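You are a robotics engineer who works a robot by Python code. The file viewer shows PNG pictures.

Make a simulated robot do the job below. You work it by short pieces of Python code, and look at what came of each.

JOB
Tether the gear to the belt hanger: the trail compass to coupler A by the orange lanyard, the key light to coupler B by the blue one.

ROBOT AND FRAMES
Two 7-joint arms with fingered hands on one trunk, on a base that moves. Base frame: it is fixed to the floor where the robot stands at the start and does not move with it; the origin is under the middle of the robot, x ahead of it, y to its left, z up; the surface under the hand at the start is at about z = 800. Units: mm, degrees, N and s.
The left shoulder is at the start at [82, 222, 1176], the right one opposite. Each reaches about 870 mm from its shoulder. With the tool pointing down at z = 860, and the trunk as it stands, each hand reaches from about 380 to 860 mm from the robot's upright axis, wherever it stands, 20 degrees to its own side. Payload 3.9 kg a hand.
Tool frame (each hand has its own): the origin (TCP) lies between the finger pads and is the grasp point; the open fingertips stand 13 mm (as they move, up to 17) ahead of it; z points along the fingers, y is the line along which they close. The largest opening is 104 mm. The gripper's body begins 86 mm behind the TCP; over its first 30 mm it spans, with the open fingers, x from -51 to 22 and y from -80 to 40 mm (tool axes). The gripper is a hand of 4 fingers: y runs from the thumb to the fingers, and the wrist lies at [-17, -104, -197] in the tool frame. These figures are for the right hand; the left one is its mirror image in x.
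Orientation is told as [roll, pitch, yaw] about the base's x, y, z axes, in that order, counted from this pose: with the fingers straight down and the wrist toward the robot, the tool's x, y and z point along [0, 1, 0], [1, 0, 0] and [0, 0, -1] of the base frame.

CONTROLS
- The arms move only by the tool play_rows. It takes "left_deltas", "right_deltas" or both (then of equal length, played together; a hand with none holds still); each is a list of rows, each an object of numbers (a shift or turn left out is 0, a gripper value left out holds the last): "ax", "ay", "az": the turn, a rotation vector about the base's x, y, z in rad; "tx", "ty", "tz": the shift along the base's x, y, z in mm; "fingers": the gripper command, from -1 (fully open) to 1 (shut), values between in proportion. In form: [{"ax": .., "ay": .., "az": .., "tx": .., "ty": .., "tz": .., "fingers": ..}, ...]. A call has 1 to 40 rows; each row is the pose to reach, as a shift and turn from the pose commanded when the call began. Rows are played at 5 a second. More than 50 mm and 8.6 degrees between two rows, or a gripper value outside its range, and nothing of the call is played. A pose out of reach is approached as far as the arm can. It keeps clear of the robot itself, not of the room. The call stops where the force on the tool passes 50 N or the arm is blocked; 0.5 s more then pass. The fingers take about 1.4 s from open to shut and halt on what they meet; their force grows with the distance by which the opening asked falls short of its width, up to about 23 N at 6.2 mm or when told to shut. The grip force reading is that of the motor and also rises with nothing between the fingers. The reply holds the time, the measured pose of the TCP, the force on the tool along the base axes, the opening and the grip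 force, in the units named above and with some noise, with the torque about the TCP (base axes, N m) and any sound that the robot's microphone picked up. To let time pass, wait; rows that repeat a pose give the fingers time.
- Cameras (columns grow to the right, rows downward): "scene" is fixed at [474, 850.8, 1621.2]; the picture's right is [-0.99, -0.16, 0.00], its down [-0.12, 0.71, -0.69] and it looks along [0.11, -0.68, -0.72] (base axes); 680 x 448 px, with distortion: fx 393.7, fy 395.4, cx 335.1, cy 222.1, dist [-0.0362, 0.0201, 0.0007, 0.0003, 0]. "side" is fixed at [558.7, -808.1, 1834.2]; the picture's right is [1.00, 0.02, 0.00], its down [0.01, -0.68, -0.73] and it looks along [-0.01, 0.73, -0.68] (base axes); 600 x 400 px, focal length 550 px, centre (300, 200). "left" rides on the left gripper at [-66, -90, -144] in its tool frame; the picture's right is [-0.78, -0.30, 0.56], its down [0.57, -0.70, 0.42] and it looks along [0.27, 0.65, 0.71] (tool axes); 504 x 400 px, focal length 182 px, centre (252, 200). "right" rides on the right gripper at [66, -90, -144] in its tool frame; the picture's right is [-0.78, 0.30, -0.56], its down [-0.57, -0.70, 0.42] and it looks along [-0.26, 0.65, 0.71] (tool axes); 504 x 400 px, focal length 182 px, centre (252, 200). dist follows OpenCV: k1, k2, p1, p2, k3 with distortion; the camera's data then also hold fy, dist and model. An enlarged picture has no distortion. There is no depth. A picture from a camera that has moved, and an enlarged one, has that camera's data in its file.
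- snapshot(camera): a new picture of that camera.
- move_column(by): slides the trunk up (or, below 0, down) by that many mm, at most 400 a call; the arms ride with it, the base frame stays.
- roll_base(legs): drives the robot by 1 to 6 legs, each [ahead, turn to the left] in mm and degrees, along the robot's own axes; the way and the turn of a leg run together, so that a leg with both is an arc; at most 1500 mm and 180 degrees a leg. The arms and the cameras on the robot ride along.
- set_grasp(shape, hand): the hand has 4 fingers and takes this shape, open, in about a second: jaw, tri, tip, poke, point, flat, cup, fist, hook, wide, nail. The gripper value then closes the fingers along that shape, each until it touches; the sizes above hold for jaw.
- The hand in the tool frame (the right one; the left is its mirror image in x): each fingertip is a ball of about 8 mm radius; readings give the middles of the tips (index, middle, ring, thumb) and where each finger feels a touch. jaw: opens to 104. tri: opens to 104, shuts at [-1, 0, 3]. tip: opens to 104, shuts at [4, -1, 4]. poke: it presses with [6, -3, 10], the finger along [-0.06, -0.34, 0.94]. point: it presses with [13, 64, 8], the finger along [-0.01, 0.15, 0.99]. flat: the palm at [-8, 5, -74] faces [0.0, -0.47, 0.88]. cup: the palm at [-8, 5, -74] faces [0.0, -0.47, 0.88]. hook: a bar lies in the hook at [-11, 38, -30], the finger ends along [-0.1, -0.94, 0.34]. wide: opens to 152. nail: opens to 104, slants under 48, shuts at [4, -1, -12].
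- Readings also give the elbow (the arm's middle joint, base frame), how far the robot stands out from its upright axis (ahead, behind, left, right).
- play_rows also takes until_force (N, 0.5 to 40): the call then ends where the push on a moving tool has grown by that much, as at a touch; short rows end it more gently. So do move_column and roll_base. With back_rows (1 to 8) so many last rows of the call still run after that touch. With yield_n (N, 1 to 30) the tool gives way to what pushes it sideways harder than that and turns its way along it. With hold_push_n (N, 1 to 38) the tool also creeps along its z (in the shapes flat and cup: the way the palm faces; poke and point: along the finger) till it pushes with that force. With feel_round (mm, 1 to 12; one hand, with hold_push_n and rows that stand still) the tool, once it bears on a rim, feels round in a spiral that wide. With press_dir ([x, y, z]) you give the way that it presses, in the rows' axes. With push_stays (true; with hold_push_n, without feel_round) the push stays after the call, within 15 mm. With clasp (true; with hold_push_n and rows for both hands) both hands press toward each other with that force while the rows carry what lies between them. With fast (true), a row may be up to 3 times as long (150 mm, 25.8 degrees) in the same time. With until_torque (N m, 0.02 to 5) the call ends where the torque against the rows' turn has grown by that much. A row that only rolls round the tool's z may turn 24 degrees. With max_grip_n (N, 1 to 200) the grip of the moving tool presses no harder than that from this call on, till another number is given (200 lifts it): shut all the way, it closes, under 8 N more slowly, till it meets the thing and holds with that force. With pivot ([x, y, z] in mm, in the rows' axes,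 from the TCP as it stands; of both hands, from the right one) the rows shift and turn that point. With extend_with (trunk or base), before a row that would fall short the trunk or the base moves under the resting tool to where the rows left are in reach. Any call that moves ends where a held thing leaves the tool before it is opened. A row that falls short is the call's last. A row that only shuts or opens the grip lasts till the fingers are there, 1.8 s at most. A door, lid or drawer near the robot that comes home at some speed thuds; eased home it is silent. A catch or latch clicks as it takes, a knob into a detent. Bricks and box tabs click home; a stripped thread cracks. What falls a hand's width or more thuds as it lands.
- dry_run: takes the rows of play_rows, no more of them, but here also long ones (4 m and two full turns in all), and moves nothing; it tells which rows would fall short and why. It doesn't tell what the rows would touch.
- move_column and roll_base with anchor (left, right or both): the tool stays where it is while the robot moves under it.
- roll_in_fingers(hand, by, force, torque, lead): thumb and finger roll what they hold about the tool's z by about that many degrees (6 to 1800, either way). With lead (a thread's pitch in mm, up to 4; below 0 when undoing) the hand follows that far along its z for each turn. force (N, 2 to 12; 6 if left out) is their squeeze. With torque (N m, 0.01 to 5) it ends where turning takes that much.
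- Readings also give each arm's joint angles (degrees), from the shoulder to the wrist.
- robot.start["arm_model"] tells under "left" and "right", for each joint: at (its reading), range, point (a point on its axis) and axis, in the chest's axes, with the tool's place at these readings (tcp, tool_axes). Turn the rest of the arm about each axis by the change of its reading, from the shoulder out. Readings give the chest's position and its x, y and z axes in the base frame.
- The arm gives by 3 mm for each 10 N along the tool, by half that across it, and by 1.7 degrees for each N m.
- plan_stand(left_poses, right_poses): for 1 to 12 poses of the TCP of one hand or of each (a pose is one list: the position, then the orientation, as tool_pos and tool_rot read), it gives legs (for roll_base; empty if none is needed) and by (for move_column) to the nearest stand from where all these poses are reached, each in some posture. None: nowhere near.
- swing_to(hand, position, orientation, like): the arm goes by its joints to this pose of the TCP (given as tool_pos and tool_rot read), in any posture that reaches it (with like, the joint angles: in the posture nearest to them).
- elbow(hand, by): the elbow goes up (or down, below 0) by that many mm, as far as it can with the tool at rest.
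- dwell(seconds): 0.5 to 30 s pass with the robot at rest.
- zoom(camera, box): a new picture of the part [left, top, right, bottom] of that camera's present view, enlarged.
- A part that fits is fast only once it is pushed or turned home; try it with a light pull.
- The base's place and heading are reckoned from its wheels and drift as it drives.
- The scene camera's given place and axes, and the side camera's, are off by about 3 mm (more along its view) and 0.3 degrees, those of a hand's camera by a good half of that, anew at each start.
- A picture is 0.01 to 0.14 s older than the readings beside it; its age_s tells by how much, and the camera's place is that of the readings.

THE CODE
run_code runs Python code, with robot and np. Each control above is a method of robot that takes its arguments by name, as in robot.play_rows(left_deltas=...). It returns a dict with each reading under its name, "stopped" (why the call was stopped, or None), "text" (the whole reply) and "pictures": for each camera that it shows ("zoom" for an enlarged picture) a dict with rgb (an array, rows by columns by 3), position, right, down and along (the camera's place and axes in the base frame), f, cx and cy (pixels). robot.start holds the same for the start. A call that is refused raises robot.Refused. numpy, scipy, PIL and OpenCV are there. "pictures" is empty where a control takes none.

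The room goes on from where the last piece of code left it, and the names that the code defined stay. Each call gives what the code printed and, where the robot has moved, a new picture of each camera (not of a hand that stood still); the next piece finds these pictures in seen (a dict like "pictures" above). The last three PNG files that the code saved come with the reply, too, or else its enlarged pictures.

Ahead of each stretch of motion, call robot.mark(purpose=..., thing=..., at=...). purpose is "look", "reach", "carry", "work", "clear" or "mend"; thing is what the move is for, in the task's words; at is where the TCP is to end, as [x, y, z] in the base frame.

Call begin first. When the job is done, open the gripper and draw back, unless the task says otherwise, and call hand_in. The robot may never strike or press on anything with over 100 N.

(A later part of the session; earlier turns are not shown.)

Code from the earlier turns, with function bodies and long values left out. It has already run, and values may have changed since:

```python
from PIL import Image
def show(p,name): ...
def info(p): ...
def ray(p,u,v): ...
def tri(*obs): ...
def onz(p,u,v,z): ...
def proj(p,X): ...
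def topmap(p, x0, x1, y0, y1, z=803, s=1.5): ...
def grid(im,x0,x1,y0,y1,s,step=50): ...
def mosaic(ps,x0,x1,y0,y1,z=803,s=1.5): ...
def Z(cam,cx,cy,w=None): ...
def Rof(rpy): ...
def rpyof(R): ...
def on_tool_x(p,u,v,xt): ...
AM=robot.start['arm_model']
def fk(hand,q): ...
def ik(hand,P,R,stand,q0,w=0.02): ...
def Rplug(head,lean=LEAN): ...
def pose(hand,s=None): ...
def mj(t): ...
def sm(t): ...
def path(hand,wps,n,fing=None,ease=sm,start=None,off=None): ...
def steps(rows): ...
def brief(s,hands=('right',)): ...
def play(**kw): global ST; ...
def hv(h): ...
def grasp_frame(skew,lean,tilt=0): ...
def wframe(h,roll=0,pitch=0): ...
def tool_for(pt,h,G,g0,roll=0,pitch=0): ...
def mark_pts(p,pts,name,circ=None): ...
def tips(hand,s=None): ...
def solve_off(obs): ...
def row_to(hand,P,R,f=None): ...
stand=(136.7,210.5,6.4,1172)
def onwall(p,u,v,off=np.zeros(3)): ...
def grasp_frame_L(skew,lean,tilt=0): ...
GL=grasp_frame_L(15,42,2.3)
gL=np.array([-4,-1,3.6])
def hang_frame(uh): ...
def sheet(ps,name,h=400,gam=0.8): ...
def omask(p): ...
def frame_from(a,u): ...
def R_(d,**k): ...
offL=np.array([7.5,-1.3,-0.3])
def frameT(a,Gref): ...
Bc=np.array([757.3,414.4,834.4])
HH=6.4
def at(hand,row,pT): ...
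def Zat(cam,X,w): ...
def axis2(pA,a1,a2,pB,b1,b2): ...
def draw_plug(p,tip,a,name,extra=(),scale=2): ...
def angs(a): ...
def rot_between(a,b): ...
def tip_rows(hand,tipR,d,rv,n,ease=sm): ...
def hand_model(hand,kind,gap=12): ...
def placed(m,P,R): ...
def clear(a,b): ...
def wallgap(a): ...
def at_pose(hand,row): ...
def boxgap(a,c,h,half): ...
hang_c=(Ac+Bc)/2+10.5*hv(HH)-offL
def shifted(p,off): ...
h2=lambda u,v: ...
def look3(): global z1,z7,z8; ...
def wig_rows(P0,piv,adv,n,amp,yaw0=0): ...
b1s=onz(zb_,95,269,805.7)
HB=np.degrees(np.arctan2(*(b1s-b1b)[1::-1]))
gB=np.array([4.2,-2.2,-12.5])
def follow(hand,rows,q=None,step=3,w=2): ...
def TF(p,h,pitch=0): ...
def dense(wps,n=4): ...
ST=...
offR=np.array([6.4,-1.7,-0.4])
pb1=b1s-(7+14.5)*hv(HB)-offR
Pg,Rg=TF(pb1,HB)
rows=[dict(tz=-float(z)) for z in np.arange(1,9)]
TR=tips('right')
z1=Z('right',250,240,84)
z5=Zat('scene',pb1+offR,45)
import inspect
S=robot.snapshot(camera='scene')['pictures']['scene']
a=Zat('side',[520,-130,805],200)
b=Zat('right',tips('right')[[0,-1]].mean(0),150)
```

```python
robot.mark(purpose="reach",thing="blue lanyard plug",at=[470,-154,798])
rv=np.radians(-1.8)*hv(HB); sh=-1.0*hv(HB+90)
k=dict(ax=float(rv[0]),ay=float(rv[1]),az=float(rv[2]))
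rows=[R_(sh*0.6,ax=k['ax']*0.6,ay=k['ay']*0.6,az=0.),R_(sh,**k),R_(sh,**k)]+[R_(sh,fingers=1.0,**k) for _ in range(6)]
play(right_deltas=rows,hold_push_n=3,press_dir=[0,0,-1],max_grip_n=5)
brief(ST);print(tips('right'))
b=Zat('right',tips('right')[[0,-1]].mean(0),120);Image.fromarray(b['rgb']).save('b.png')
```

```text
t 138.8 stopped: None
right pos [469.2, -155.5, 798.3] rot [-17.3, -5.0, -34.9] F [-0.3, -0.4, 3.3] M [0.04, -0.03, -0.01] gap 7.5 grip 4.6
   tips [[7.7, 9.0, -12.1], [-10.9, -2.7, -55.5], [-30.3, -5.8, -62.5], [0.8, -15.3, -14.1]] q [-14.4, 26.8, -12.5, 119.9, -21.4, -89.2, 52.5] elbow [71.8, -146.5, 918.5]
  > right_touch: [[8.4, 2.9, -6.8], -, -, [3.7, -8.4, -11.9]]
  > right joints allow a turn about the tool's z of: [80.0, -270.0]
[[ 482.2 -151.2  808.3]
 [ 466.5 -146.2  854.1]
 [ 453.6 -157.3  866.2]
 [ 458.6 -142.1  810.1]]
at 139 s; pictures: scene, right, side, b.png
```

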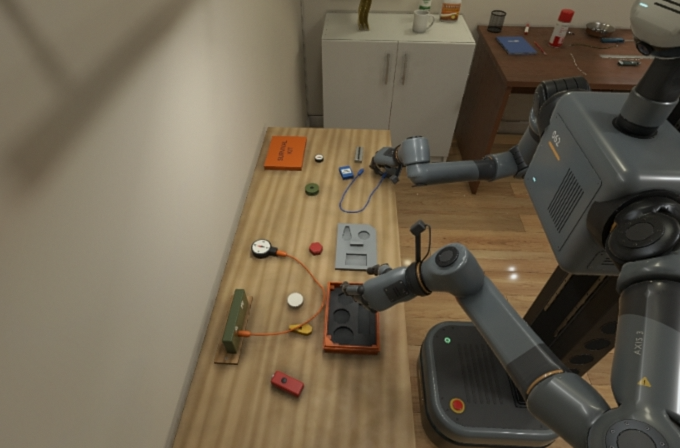

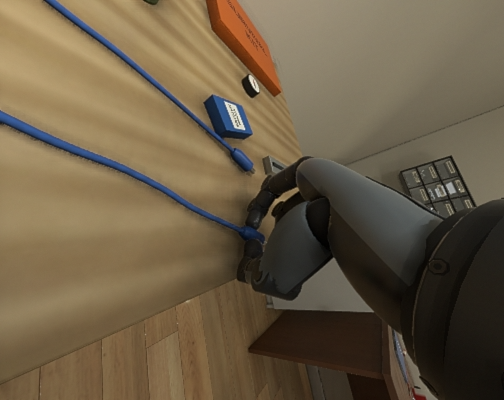

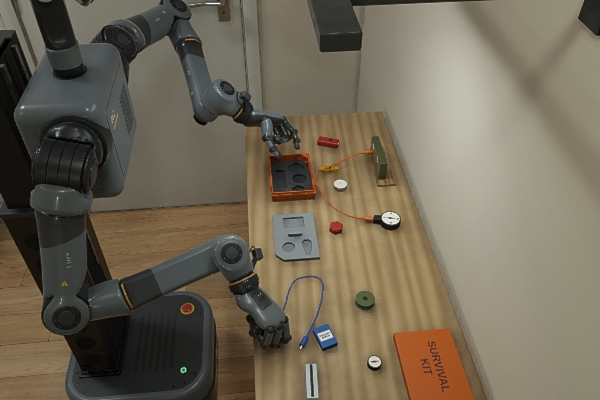

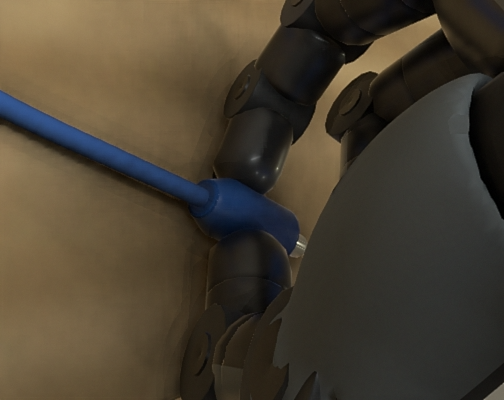

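```python
robot.mark(purpose="carry",thing="blue lanyard",at=[470,-150,835])
play(right_deltas=[R_([0,0,z]) for z in (4,12,22,32,38)])
brief(ST);print(tips('right'))
b=Zat('right',tips('right')[[0,-1]].mean(0),100);Image.fromarray(b['rgb']).save('b.png')
a=Zat('scene',tips('right')[[0,-1]].mean(0),113);Image.fromarray(a['rgb']).save('a.png')
c=Zat('side',tips('right')[[0,-1]].mean(0)+[40,0,0],120);Image.fromarray(c['rgb']).save('c.png')
```

```text
t 140.1 stopped: None
right pos [468.3, -156.6, 834.9] rot [-17.5, -5.0, -34.9] F [0.5, -0.1, 0.0] M [0.01, -0.02, -0.04] gap 6.7 grip 3.0
   tips [[7.7, 9.0, -12.1], [-10.9, -3.8, -52.6], [-30.3, -5.0, -59.9], [0.0, -14.6, -13.0]] q [-12.7, 27.0, -10.5, 124.6, -19.8, -94.5, 48.6] elbow [78.6, -148.3, 918.4]
  > right_touch: [[5.7, 2.9, -10.1], -, -, [2.8, -8.6, -11.7]]
  > right joints allow a turn about the tool's z of: [80.0, -270.0]
[[ 481.3 -152.3  844.9]
 [ 464.5 -147.3  887.8]
 [ 453.3 -159.4  900.5]
 [ 457.7 -144.5  846. ]]
at 140 s; pictures: scene, right, side, b.png, a.png, c.png
```

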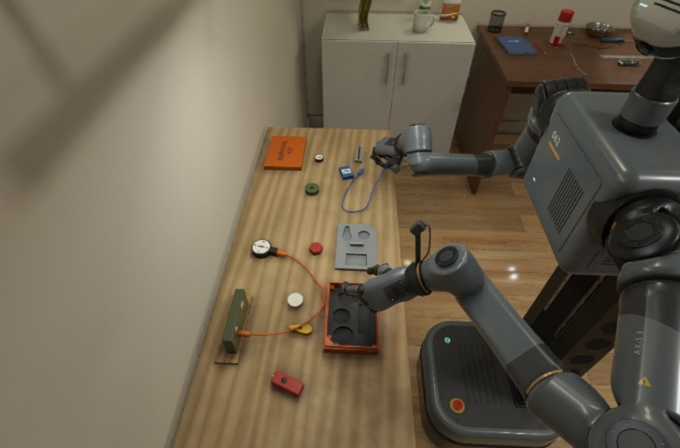

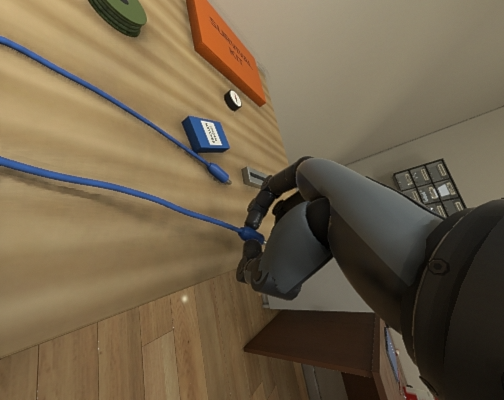

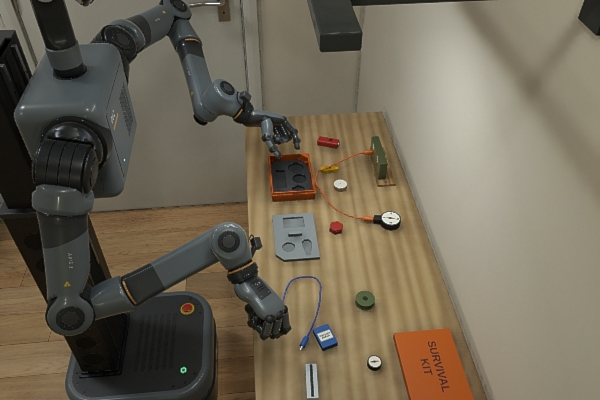

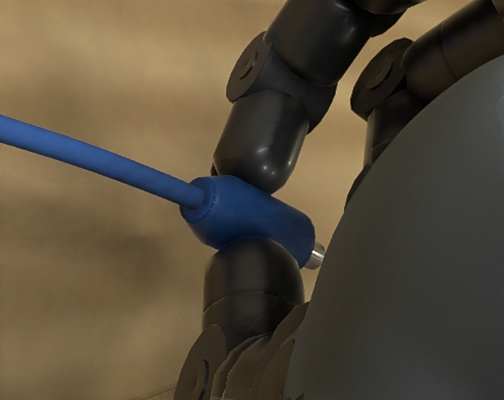

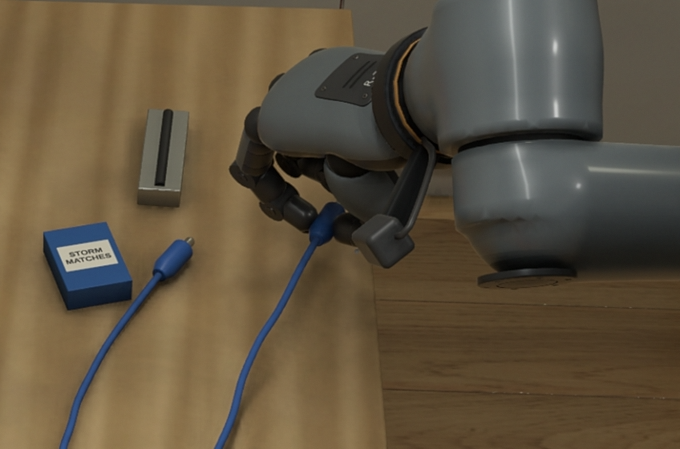

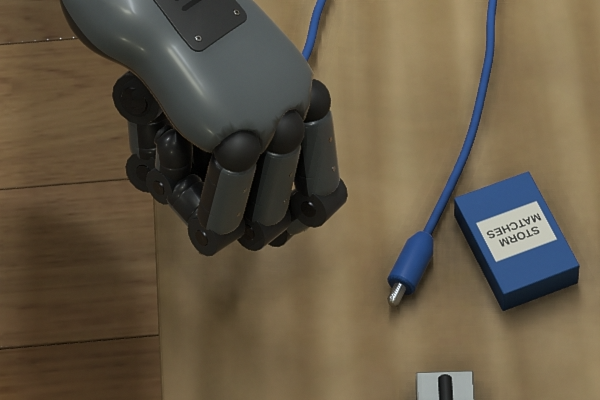

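```python
import linecache
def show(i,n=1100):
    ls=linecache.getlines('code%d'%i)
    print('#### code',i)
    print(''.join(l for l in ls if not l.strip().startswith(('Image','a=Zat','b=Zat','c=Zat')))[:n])
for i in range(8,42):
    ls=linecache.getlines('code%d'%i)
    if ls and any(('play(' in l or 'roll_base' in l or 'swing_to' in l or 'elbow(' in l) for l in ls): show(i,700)
```

```text
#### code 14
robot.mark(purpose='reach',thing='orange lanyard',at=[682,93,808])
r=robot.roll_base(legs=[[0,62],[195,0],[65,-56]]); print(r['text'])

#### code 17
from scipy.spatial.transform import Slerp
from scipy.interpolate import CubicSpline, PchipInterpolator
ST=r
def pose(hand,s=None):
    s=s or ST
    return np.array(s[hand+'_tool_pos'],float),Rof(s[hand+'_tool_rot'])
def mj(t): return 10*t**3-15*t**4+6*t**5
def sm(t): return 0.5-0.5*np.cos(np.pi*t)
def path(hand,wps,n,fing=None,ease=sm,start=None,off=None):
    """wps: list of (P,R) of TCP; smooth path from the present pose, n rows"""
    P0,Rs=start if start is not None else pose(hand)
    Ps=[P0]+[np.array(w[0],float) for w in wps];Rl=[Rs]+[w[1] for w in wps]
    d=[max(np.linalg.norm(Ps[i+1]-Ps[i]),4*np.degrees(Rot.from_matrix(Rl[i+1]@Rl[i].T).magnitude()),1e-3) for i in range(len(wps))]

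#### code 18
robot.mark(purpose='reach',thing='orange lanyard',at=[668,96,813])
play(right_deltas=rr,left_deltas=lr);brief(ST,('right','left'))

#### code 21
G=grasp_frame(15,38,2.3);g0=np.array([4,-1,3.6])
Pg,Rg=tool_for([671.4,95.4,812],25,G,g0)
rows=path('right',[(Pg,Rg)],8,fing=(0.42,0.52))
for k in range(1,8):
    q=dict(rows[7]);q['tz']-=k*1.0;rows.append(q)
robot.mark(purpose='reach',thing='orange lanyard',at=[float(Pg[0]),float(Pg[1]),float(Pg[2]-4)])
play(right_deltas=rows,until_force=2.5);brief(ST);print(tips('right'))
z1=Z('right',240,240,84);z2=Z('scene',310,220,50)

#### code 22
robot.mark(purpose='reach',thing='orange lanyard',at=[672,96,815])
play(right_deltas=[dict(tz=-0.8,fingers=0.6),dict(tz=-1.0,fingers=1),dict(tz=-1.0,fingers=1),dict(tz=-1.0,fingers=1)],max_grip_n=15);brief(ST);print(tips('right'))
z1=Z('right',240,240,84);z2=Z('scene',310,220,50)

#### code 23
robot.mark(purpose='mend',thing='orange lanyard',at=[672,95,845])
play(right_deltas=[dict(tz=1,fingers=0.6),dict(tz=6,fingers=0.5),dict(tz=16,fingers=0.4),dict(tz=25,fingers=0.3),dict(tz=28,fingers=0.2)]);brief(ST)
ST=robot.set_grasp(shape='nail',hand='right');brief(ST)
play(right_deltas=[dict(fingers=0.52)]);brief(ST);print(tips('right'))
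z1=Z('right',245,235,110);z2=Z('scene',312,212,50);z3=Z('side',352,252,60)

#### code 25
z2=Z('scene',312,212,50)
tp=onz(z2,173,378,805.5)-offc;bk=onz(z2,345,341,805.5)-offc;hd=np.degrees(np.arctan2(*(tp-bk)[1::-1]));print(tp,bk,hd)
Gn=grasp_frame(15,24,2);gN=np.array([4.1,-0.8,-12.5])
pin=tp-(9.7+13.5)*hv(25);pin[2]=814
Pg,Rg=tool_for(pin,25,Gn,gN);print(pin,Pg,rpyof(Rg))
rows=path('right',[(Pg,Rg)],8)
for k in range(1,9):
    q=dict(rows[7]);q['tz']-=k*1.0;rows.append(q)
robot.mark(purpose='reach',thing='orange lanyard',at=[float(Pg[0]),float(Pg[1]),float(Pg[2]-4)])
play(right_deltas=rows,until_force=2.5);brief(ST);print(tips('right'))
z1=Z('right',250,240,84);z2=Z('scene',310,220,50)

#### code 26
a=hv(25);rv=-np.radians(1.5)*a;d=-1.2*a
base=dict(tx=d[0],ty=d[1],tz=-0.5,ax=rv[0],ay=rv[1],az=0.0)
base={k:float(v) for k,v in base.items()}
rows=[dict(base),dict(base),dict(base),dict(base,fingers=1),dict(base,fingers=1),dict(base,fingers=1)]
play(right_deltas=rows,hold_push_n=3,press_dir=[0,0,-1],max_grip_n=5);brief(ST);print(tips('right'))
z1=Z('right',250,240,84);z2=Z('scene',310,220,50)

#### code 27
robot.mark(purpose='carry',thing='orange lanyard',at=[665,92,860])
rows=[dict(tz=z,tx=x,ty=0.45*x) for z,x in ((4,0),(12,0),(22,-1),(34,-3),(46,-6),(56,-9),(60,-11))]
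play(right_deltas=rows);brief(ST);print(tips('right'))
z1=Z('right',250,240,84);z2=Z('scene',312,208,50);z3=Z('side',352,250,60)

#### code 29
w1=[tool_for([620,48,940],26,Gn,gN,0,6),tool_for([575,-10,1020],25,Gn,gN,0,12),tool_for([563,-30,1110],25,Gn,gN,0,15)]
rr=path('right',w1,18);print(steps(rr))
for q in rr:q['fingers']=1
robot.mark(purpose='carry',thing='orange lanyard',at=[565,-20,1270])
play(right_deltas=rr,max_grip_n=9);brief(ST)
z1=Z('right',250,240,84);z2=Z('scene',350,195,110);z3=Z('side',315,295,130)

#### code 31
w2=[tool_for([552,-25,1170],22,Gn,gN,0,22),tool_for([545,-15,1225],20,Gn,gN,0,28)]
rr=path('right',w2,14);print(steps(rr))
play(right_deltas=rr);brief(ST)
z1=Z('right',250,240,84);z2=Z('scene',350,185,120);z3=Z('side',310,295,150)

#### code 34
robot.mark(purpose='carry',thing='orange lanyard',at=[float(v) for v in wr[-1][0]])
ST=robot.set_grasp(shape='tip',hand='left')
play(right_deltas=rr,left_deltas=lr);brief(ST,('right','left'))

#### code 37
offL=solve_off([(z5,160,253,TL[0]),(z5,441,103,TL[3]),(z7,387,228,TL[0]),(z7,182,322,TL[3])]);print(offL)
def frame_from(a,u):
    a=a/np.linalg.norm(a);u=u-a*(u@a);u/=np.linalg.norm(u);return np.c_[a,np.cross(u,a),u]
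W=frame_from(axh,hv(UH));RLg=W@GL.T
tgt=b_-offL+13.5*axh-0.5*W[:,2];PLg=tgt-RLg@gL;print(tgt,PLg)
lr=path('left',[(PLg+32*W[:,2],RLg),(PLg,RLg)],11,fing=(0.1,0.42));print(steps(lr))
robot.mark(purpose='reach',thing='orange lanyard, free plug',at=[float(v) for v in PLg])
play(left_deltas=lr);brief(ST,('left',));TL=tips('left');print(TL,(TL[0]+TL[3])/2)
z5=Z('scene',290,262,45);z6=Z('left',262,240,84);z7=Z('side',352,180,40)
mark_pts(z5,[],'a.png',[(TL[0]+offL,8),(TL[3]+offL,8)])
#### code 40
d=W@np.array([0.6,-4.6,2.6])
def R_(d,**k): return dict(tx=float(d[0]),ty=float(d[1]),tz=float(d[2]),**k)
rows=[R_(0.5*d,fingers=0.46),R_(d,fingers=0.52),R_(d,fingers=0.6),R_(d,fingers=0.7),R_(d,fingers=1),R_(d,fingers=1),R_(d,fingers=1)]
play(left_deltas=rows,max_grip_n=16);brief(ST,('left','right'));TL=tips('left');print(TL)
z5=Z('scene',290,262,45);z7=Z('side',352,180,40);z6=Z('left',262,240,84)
at 140 s; pictures: none, as the robot has not moved
```

```python
stand_b=(7.1,194.6,6.7,1175)
w=[TF([474,-136,880],HB+8),TF([500,-95,975],-72,5),TF([528,-70,1090],-38,12),TF([540,-60,1190],-22,18)]
rr=path('right',w,30);print(steps(rr))
r=robot.dry_run(right_deltas=rr);print(r['text'])
q=np.array(ST['right_joint angles'])
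for k in range(2,30,3):
    q,e,el=ik('right',*at_pose('right',rr[k]),stand_b,q,w=2);print(k,round(e,1),q.round(0),el.round(0))
for p,h,pt in (([555,-20,1260],-16,22),([570,40,1305],-12,25)):
    q,e,el=ik('right',*TF(p,h,pt),stand_b,q,w=2);print(p,round(e,1),q.round(0),el.round(0))
for p,h,pt in (([700,150,1305],-12,25),([705,315,1305],-10,25),([615,238,1015],-15,25),([570,400,1170],-10,15),([540,570,950],-15,5),([560,570,812],-15,0)):
    q,e,el=ik('right',*TF(p,h,pt),stand,q,w=2);print(p,round(e,1),q.round(0),el.round(0))
print(AM['right']['range'])
```

```text
(np.float64(18.5), np.float64(5.2))
every row is in reach
right fingertips at the last pose, as now bent (base frame): [[545.0, -48.0, 1190.0], [528.0, -61.0, 1232.0], [535.0, -72.0, 1248.0], [537.0, -72.0, 1191.0]]
2 0.0 [-13.  27. -10. 126. -19. -94.  47.] [  77. -151.  917.]
5 0.1 [-13.  29. -10. 131. -17. -93.  43.] [  76. -158.  921.]
8 0.2 [-12.  32.  -9. 136. -12. -92.  34.] [  87. -172.  929.]
11 0.3 [ -8.  36.  -6. 141.  -2. -92.  24.] [ 108. -188.  939.]
14 0.4 [ -4.  40.   0. 144.  12. -90.  11.] [ 134. -201.  951.]
17 1.8 [  4.  37.   8. 144.  26. -93.  -6.] [ 174. -188.  949.]
20 0.3 [ 12.  40.  15. 143.  42. -95. -15.] [ 210. -195.  969.]
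23 0.2 [ 18.  43.  19. 140.  51. -97. -19.] [ 239. -201.  991.]
26 0.1 [ 23.  45.  21. 138.  57. -98. -22.] [ 256. -205. 1010.]
29 0.1 [ 24.  47.  21. 137.  60. -98. -22.] [ 261. -209. 1018.]
[555, -20, 1260] 0.3 [ 39.  51.  15. 131.  65. -98. -21.] [ 310. -203. 1073.]
[570, 40, 1305] 0.3 [ 53.  51.   4. 125.  63. -96. -19.] [ 348. -180. 1116.]
[700, 150, 1305] 0.3 [ 64.  45. -12. 124.  54. -95.  -9.] [ 508. -121. 1138.]
[705, 315, 1305] 0.5 [ 80.  29. -32. 108.  42. -91.  -0.] [ 540.  -13. 1177.]
[615, 238, 1015] 1.3 [ 34.  45. -55. 141.   1. -78.  16.] [ 423. -151. 1005.]
[570, 400, 1170] 0.9 [  69.   13.  -47.  122.   26. -102.   20.] [ 520.   51. 1090.]
[540, 570, 950] 0.8 [ 64.  -9. -72.  84.  12. -78.  40.] [ 460.  142. 1041.]
[560, 570, 812] 0.4 [ 55. -10. -81.  68.   9. -59.  46.] [ 437.  133. 1005.]
[[-66.0, 170.0], [-23.0, 147.0], [-147.0, 147.0], [2.0, 144.0], [-164.0, 164.0], [-115.0, 115.0], [-172.0, 172.0]]
at 140 s; pictures: scene, side
```

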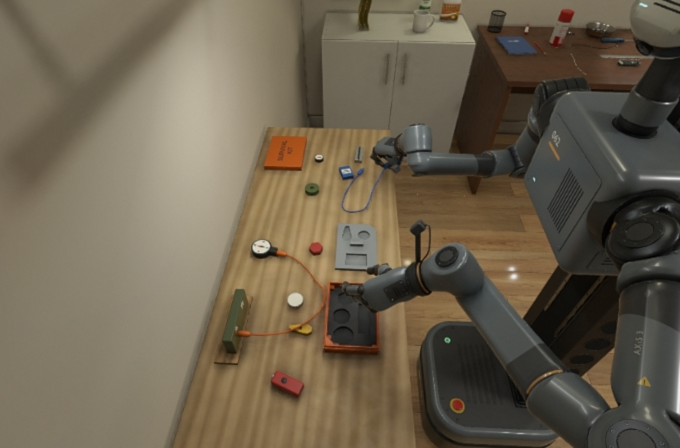

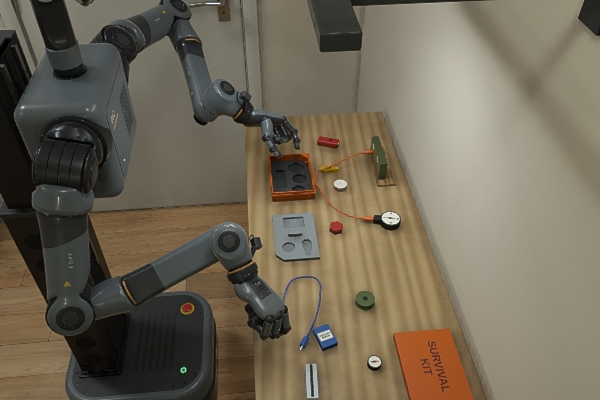

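```python
w=[TF([474,-136,880],HB+8),TF([500,-95,975],-72,5),TF([526,-72,1080],-40,12),TF([536,-64,1160],-26,17)]
rr=path('right',w,26);print(steps(rr))
for q_ in rr:q_['fingers']=1
robot.mark(purpose='carry',thing='blue lanyard',at=[560,0,1300])
play(right_deltas=rr,max_grip_n=9);brief(ST)
b=Zat('right',tips('right')[[0,-1]].mean(0),100);Image.fromarray(b['rgb']).save('b.png')
a=Zat('scene',[550,-90,880],130);Image.fromarray(a['rgb']).save('a.png')
c=Zat('side',[550,-90,900],160);Image.fromarray(c['rgb']).save('c.png')
```

```text
(np.float64(19.3), np.float64(5.6))
t 145.8 stopped: None
right pos [549.0, -67.0, 1153.2] rot [-33.1, -10.2, 51.6] F [-0.6, -1.0, -0.2] M [0.0, 0.02, -0.01] gap 5.7 grip 3.6
   tips [[8.0, 7.3, -10.3], [-10.4, -3.1, -53.5], [-30.7, -4.6, -61.2], [0.0, -14.6, -13.0]] q [22.8, 38.6, 19.4, 139.1, 50.3, -102.1, -23.3] elbow [256.4, -179.8, 986.0]
  > right_touch: [[5.8, 2.5, -10.2], -, -, [3.3, -9.3, -11.6]]
  > right joints allow a turn about the tool's z of: [150.0, -200.0]
at 146 s; pictures: scene, right, side, b.png, a.png, c.png
```

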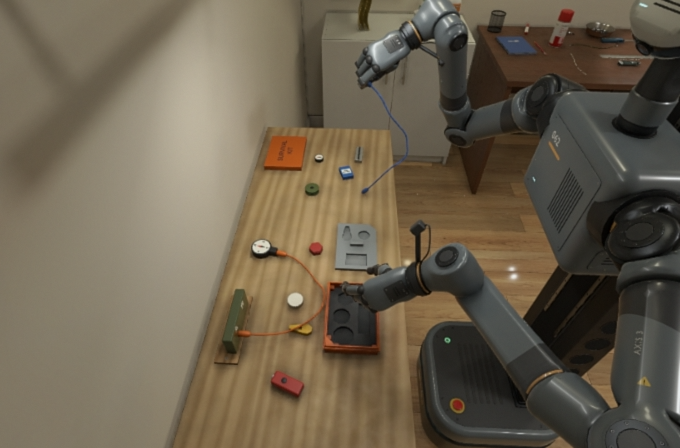

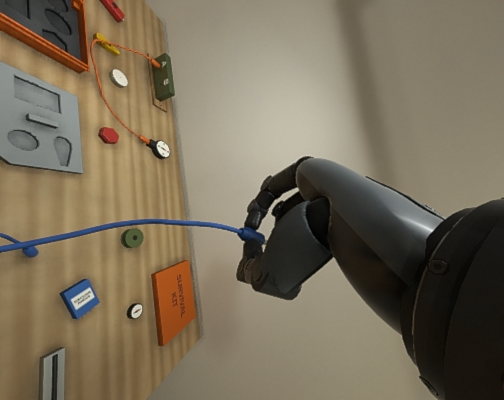

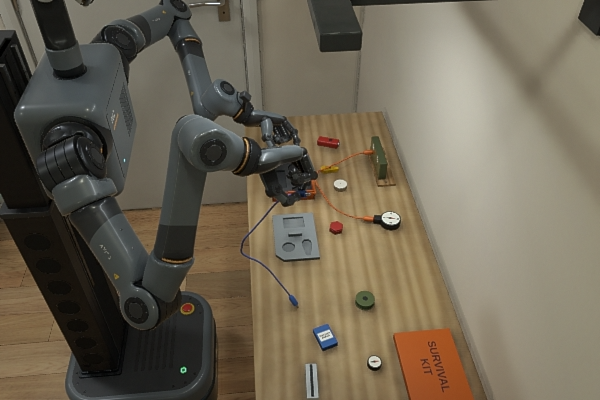

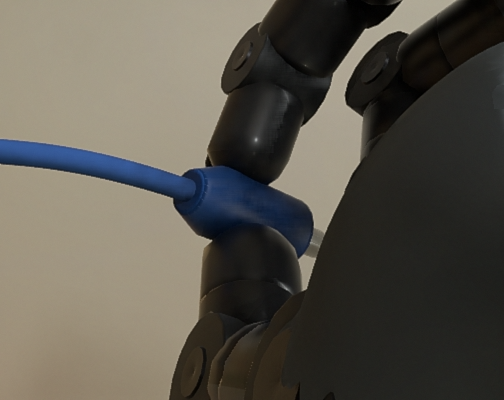

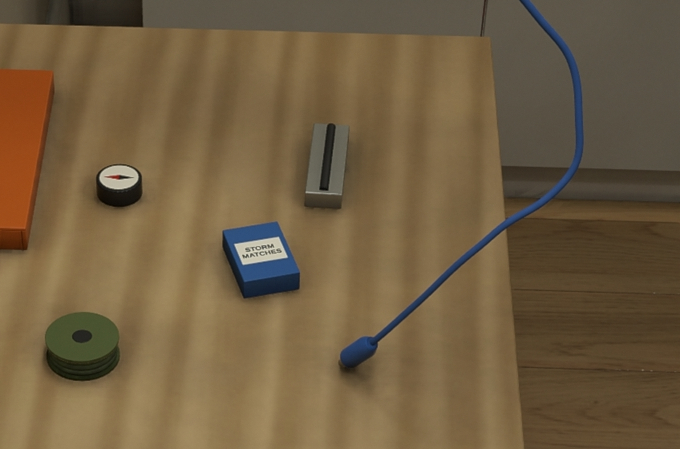

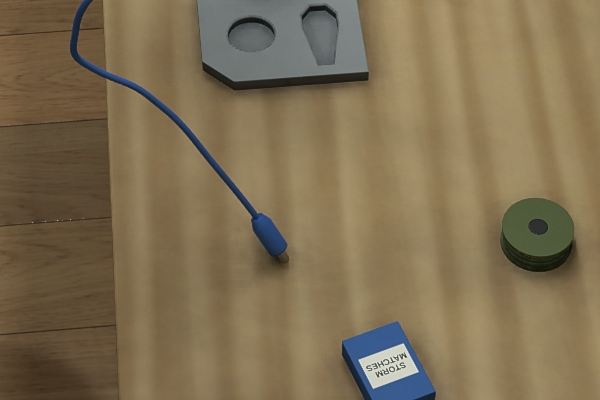

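```python
mR=hand_model('right','nail',7)
for p,h,pt in (([560,-30,1290],-16,24),([575,300,1305],-10,25),([705,315,1305],-10,25),([705,315,1305],-10,35)):
    P,R=TF(p,h,pt);a=placed(mR,P,R);print(p,(a[:,2]+a[:,3]).max().round(0),(P+R@[-17,-104,-197]).round(0))
X,e=tri((a_:=Zat('scene',[545,-30,810],60),340,224),(c_:=Zat('side',[545,-30,810],60),300,200))
Image.fromarray(a_['rgb']).save('a.png');Image.fromarray(c_['rgb']).save('c.png')
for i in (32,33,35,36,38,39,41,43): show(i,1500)
```

```text
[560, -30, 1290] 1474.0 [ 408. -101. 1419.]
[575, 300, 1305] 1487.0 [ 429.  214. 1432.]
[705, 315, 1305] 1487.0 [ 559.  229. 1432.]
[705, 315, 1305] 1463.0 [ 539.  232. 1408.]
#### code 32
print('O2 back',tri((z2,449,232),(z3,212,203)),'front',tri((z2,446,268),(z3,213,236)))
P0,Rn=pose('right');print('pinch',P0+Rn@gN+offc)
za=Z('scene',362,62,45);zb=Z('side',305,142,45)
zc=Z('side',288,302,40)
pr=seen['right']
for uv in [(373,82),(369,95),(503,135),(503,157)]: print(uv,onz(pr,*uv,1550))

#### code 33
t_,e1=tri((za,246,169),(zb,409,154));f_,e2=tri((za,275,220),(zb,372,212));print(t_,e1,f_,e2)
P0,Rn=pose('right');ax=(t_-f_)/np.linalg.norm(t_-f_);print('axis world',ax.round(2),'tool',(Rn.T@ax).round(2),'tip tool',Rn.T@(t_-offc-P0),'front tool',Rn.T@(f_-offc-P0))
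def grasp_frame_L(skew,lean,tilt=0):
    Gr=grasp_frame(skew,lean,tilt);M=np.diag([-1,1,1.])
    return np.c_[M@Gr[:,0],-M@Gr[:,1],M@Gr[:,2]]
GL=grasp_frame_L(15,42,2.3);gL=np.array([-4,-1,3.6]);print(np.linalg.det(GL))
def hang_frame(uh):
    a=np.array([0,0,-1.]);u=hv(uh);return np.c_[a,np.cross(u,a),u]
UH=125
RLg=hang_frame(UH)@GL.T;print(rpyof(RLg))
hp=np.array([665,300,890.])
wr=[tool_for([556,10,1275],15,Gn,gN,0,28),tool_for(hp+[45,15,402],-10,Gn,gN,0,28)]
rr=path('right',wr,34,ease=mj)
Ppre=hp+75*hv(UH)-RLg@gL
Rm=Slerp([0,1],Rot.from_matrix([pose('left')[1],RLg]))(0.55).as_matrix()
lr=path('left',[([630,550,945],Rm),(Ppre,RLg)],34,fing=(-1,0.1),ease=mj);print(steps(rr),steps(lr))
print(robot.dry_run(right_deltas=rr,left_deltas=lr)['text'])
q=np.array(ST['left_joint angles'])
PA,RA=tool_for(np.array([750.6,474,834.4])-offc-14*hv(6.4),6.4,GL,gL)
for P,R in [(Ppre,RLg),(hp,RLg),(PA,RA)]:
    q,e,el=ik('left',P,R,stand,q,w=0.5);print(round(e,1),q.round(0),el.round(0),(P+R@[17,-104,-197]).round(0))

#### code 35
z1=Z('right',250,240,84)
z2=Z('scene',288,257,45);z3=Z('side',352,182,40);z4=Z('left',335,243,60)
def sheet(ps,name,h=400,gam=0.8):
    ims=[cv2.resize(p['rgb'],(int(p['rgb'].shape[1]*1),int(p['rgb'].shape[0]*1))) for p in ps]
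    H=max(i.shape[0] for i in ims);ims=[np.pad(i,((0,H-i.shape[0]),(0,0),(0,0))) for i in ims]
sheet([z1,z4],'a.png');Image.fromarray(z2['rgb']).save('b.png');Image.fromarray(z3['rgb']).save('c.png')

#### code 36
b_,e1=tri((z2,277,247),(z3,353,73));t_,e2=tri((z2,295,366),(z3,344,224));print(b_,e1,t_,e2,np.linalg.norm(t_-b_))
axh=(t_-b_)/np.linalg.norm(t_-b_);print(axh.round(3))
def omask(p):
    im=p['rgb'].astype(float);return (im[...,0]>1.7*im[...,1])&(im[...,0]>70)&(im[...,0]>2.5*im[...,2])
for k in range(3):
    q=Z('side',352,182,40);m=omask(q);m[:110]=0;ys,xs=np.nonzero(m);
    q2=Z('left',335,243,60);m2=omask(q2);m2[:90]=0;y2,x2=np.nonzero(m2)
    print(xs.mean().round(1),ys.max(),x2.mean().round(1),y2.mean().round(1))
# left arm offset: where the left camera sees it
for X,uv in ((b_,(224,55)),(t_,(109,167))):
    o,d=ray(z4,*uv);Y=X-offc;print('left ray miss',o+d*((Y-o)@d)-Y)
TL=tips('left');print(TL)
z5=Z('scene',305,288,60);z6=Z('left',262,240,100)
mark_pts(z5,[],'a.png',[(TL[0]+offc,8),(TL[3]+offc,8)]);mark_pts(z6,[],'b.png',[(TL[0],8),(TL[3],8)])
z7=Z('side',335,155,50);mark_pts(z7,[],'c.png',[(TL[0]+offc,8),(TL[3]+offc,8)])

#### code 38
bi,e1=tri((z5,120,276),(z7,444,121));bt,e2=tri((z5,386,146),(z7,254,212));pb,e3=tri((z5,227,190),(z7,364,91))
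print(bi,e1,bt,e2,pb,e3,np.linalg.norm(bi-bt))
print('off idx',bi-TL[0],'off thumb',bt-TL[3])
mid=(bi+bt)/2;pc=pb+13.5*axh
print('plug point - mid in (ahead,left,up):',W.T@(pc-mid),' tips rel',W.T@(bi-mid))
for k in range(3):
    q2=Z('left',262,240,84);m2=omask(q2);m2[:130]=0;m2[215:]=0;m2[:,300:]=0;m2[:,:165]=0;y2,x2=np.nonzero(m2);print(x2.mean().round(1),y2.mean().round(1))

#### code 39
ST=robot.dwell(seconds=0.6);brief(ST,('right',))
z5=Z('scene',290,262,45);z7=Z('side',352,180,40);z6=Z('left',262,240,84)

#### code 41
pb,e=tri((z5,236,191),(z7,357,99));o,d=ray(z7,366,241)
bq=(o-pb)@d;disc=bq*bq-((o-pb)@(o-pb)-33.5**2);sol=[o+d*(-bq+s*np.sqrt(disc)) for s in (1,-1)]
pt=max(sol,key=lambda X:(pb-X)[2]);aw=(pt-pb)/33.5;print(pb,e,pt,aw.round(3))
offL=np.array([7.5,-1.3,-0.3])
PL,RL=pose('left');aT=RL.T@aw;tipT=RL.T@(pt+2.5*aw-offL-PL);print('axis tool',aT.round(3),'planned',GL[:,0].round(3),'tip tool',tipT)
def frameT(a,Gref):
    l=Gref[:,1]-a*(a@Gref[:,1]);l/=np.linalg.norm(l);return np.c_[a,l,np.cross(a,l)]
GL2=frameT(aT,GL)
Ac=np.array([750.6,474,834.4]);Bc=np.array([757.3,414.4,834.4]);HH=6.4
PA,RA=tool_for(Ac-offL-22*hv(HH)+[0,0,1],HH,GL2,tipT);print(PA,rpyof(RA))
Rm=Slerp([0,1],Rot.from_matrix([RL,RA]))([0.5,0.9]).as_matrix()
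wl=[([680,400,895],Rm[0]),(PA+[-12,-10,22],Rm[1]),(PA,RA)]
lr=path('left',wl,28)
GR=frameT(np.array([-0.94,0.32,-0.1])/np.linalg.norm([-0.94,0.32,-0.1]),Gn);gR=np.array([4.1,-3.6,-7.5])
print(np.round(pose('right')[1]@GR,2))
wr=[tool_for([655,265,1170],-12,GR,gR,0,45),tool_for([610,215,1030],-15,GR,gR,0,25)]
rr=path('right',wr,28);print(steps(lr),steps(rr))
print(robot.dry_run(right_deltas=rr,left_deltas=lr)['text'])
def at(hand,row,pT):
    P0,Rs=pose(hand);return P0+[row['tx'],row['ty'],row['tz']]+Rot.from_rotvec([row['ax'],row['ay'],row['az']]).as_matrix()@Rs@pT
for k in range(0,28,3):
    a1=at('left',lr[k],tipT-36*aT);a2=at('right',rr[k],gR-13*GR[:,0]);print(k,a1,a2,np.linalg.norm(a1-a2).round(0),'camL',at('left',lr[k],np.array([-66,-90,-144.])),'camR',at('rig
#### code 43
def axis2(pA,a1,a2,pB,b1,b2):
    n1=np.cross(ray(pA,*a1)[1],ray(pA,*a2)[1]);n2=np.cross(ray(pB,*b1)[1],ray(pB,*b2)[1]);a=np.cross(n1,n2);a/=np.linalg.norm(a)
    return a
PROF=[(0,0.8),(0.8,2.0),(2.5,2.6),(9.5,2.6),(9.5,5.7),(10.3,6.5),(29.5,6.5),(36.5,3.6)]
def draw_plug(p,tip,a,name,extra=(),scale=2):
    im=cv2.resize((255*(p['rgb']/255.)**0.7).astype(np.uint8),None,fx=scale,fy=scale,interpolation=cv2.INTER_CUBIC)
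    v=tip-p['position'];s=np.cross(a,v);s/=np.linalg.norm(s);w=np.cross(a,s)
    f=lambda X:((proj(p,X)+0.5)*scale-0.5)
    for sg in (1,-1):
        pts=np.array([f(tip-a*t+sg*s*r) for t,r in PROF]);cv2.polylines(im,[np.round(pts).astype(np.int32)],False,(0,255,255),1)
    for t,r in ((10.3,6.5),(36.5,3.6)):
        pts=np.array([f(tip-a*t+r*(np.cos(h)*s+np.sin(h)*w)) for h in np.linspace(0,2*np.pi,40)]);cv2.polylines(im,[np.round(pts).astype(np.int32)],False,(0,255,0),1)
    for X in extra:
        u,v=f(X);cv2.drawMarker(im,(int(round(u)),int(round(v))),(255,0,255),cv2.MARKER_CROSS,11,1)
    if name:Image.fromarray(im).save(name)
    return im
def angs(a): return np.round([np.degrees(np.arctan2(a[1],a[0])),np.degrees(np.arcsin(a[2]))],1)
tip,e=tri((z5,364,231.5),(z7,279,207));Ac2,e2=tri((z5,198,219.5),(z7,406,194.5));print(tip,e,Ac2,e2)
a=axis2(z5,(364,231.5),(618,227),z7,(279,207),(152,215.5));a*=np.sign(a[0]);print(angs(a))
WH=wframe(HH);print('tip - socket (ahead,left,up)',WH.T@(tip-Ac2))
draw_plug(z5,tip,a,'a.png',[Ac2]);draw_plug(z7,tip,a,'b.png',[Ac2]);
at 146 s; pictures: a.png, c.png
```

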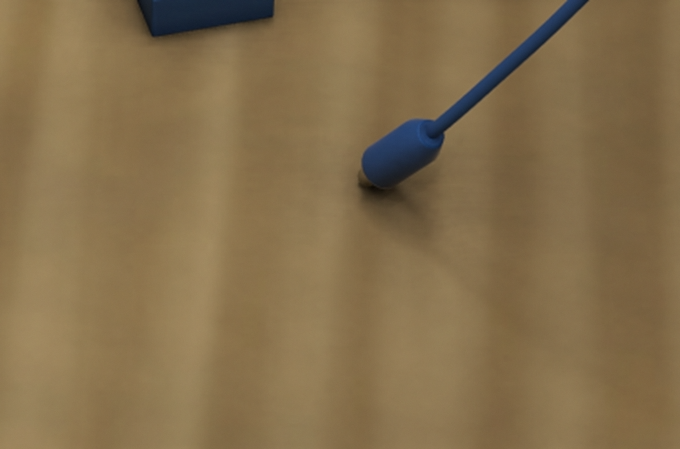

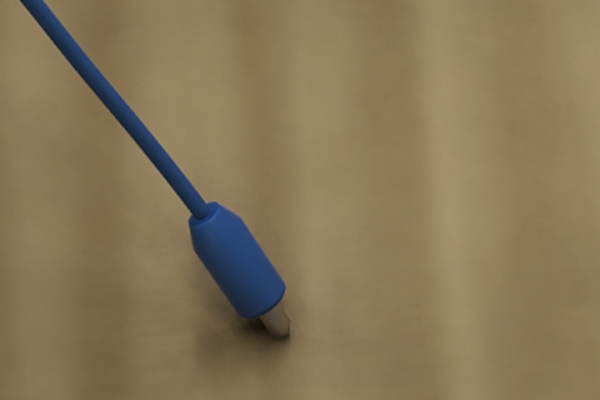

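```python
w=[TF([552,-50,1240],-19,26),TF([570,-10,1320],-14,35)]
rr=path('right',w,16,ease=sm);print(steps(rr))
play(right_deltas=rr);brief(ST)
b=Zat('right',tips('right')[[0,-1]].mean(0),100);Image.fromarray(b['rgb']).save('b.png')
a=Zat('scene',[550,-20,880],130);Image.fromarray(a['rgb']).save('a.png')
c=Zat('side',[550,-20,900],160);Image.fromarray(c['rgb']).save('c.png')
```

```text
(np.float64(16.9), np.float64(2.4))
t 149.4 stopped: None
right pos [581.2, -12.6, 1316.2] rot [-51.8, -14.1, 68.0] F [0.5, 0.9, 0.1] M [0.02, 0.01, -0.01] gap 5.7 grip 4.0
   tips [[8.0, 7.3, -10.3], [-10.4, -3.1, -53.5], [-30.7, -4.6, -61.2], [0.0, -14.6, -13.0]] q [46.4, 50.6, 12.5, 129.0, 58.9, -93.9, -28.4] elbow [330.9, -191.0, 1092.0]
  > right_touch: [[6.3, 3.7, -10.5], -, -, [2.9, -8.6, -11.5]]
  > right joints allow a turn about the tool's z of: [170.0, -180.0]
at 151 s; pictures: scene, right, side, b.png, a.png, c.png
```

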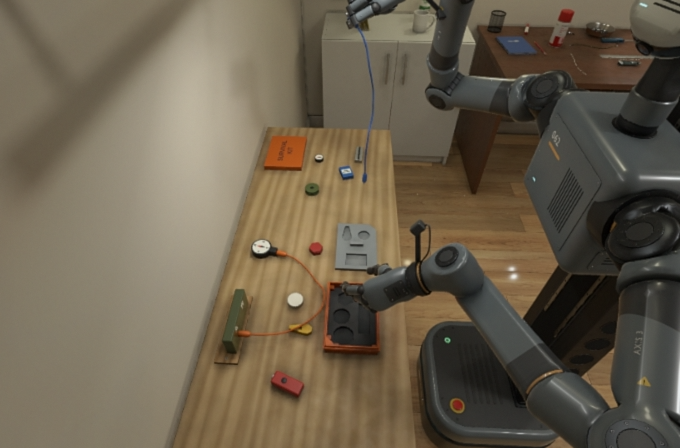

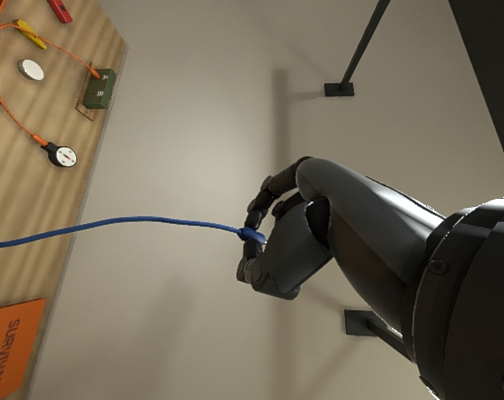

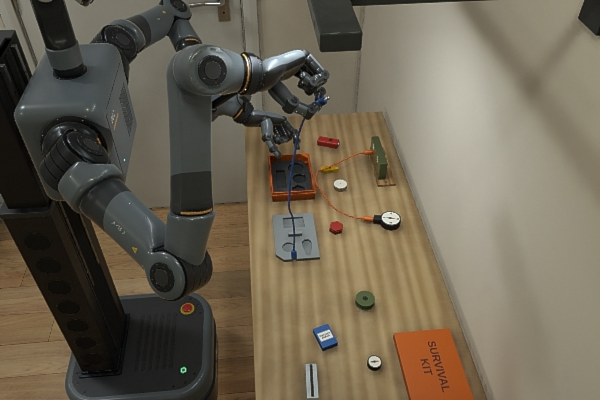

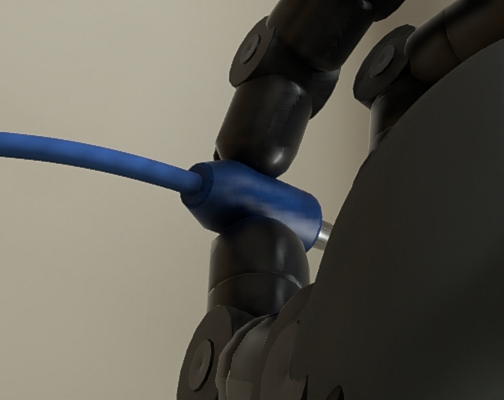

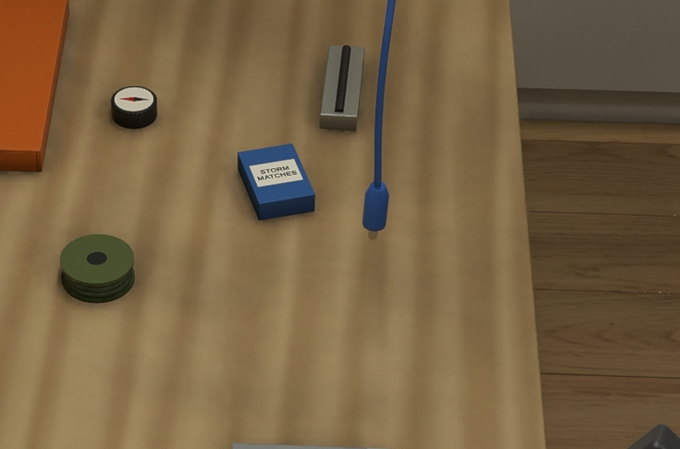

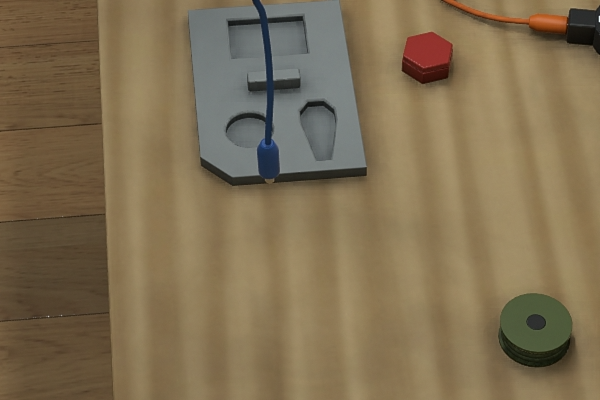

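```python
bk,e1=tri((a,378,184),(c,269,141));tp,e2=tri((a,373,238),(c,269.5,183));print(bk,e1,tp,e2)
P,R=pose('right');pin=P+R@gB;print('pinch',pin,'hang',bk-offR-pin)
hoff=bk-offR-pin
# target: rear of hanging plug at robot (672,298,905) after the drive
fw=130*hv(6.7)
tgt=np.array([672,298,903.])-fw-hoff;print(tgt)
w=[TF(tgt,-10,35)]
rr=path('right',w,30,ease=mj);print(steps(rr));print(robot.dry_run(right_deltas=rr)['text'])
a2=placed(mR,*w[0]);print((a2[:,2]+a2[:,3]).max())
# left: plan of the grasp and of the insertion at B
q=np.array(ST['left_joint angles'])
for UH in (125,110):
    RLg=hang_frame(UH)@GL.T
    q=np.array(ST['left_joint angles'])
    for P_,R_0 in [(np.array([672,298,889.])-RLg@gL,RLg),tool_for(Bc-offL-45*hv(HH),HH,GL,gL),tool_for(Bc-offL-14*hv(HH),HH,GL,gL)]:
        q,e,el=ik('left',P_,R_0,stand,q,w=2);print(UH,round(e,1),q.round(0),el.round(0))
print(AM['left']['range'])
```

```text
[530.3   0.6 928.4] [1.2 1.2] [530.6   0.6 890.8] [0.9 0.9]
pinch [ 568.5  -10.9 1320. ] hang [ -44.6   13.2 -391.2]
[ 587.5  269.6 1294.2]
(np.float64(17.6), np.float64(0.2))
every row is in reach
right fingertips at the last pose, as now bent (base frame): [[590.0, 281.0, 1293.0], [563.0, 268.0, 1330.0], [566.0, 260.0, 1349.0], [586.0, 257.0, 1295.0]]
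1451.8497348877713
125 0.3 [ 49.  58. -82. 126.   3. -68. 161.] [ 356.  662. 1081.]
125 3.2 [  88.   67. -124.   98.  -89.  -20.  139.] [ 385.  660. 1229.]
125 1.0 [  91.   61. -126.   91.  -97.  -20.  152.] [ 405.  640. 1235.]
110 0.3 [ 50.  65. -82. 125.   6. -48. 151.] [ 341.  681. 1106.]
110 3.3 [ 40.  70. -71. 101. -53.   1.  76.] [ 302.  699. 1101.]
110 0.4 [ 40.  65. -67.  93. -51.   6.  73.] [ 314.  688. 1083.]
[[-66.0, 170.0], [-23.0, 147.0], [-147.0, 147.0], [2.0, 144.0], [-164.0, 164.0], [-115.0, 115.0], [-172.0, 172.0]]
at 151 s; pictures: scene, side
```

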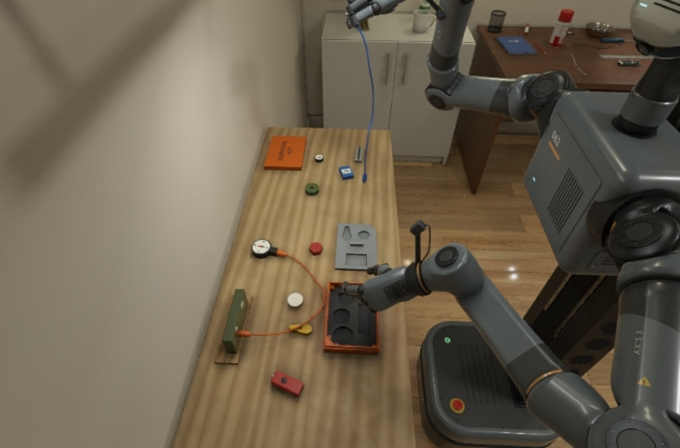

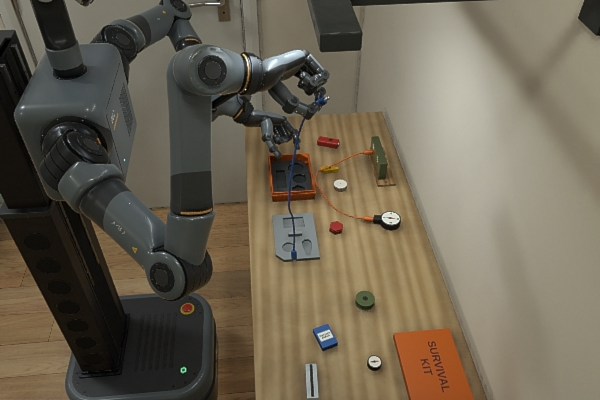

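```python
robot.mark(purpose='carry',thing='blue lanyard to the left hand',at=[728,282,1292])
ST=robot.roll_base(legs=[[130,0]]);brief(ST,('right','left'));print(ST['robot x, y, heading'],ST['chest position'])
TL=tips('left');print(TL)
z5=Zat('scene',(TL[0]+TL[3])/2+offL,50);z7=Zat('side',(TL[0]+TL[3])/2+offL,44)
mark_pts(z5,[],'a.png',[(TL[0]+offL,8),(TL[3]+offL,8)]);mark_pts(z7,[],'c.png',[(TL[0]+offL,8),(TL[3]+offL,8)])
b=Zat('right',tips('right')[[0,-1]].mean(0),100);Image.fromarray(b['rgb']).save('b.png')
```

```text
t 152.4 stopped: None
right pos [711.9, 3.1, 1315.0] rot [-51.8, -14.1, 68.0] F [0.2, 0.3, 0.2] M [-0.01, 0.0, 0.02] gap 5.7 grip 4.4
   tips [[8.0, 7.3, -10.3], [-10.4, -3.1, -53.5], [-30.7, -4.6, -61.2], [0.0, -14.6, -13.0]] q [46.4, 50.6, 12.5, 128.9, 58.9, -93.8, -28.5] elbow [459.9, -173.5, 1091.8]
left pos [625.9, 373.8, 928.7] rot [-47.0, 9.6, 46.9] F [1.0, 0.3, 0.0] M [-0.01, -0.01, -0.01] gap 47.2 grip 0.1
   tips [[-9.7, 29.6, 4.3], [11.6, -3.7, -46.7], [30.5, -7.2, -54.5], [0.3, -32.8, 3.2]] q [45.8, 78.6, -79.5, 140.5, 3.7, -61.4, 161.5] elbow [288.4, 714.0, 1147.8]
  > right_touch: [[5.6, 3.7, -10.1], -, -, [1.5, -9.2, -11.8]]
[132.4, 210.4, 6.5] [138.6, 211.4, 1175.0]
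[[653.4 388.9 927.9]
 [595.4 402.7 952.4]
 [578.5 411.9 944.6]
 [605.1 348.4 931.8]]
at 154 s; pictures: scene, right, left, side, a.png, c.png, b.png
```

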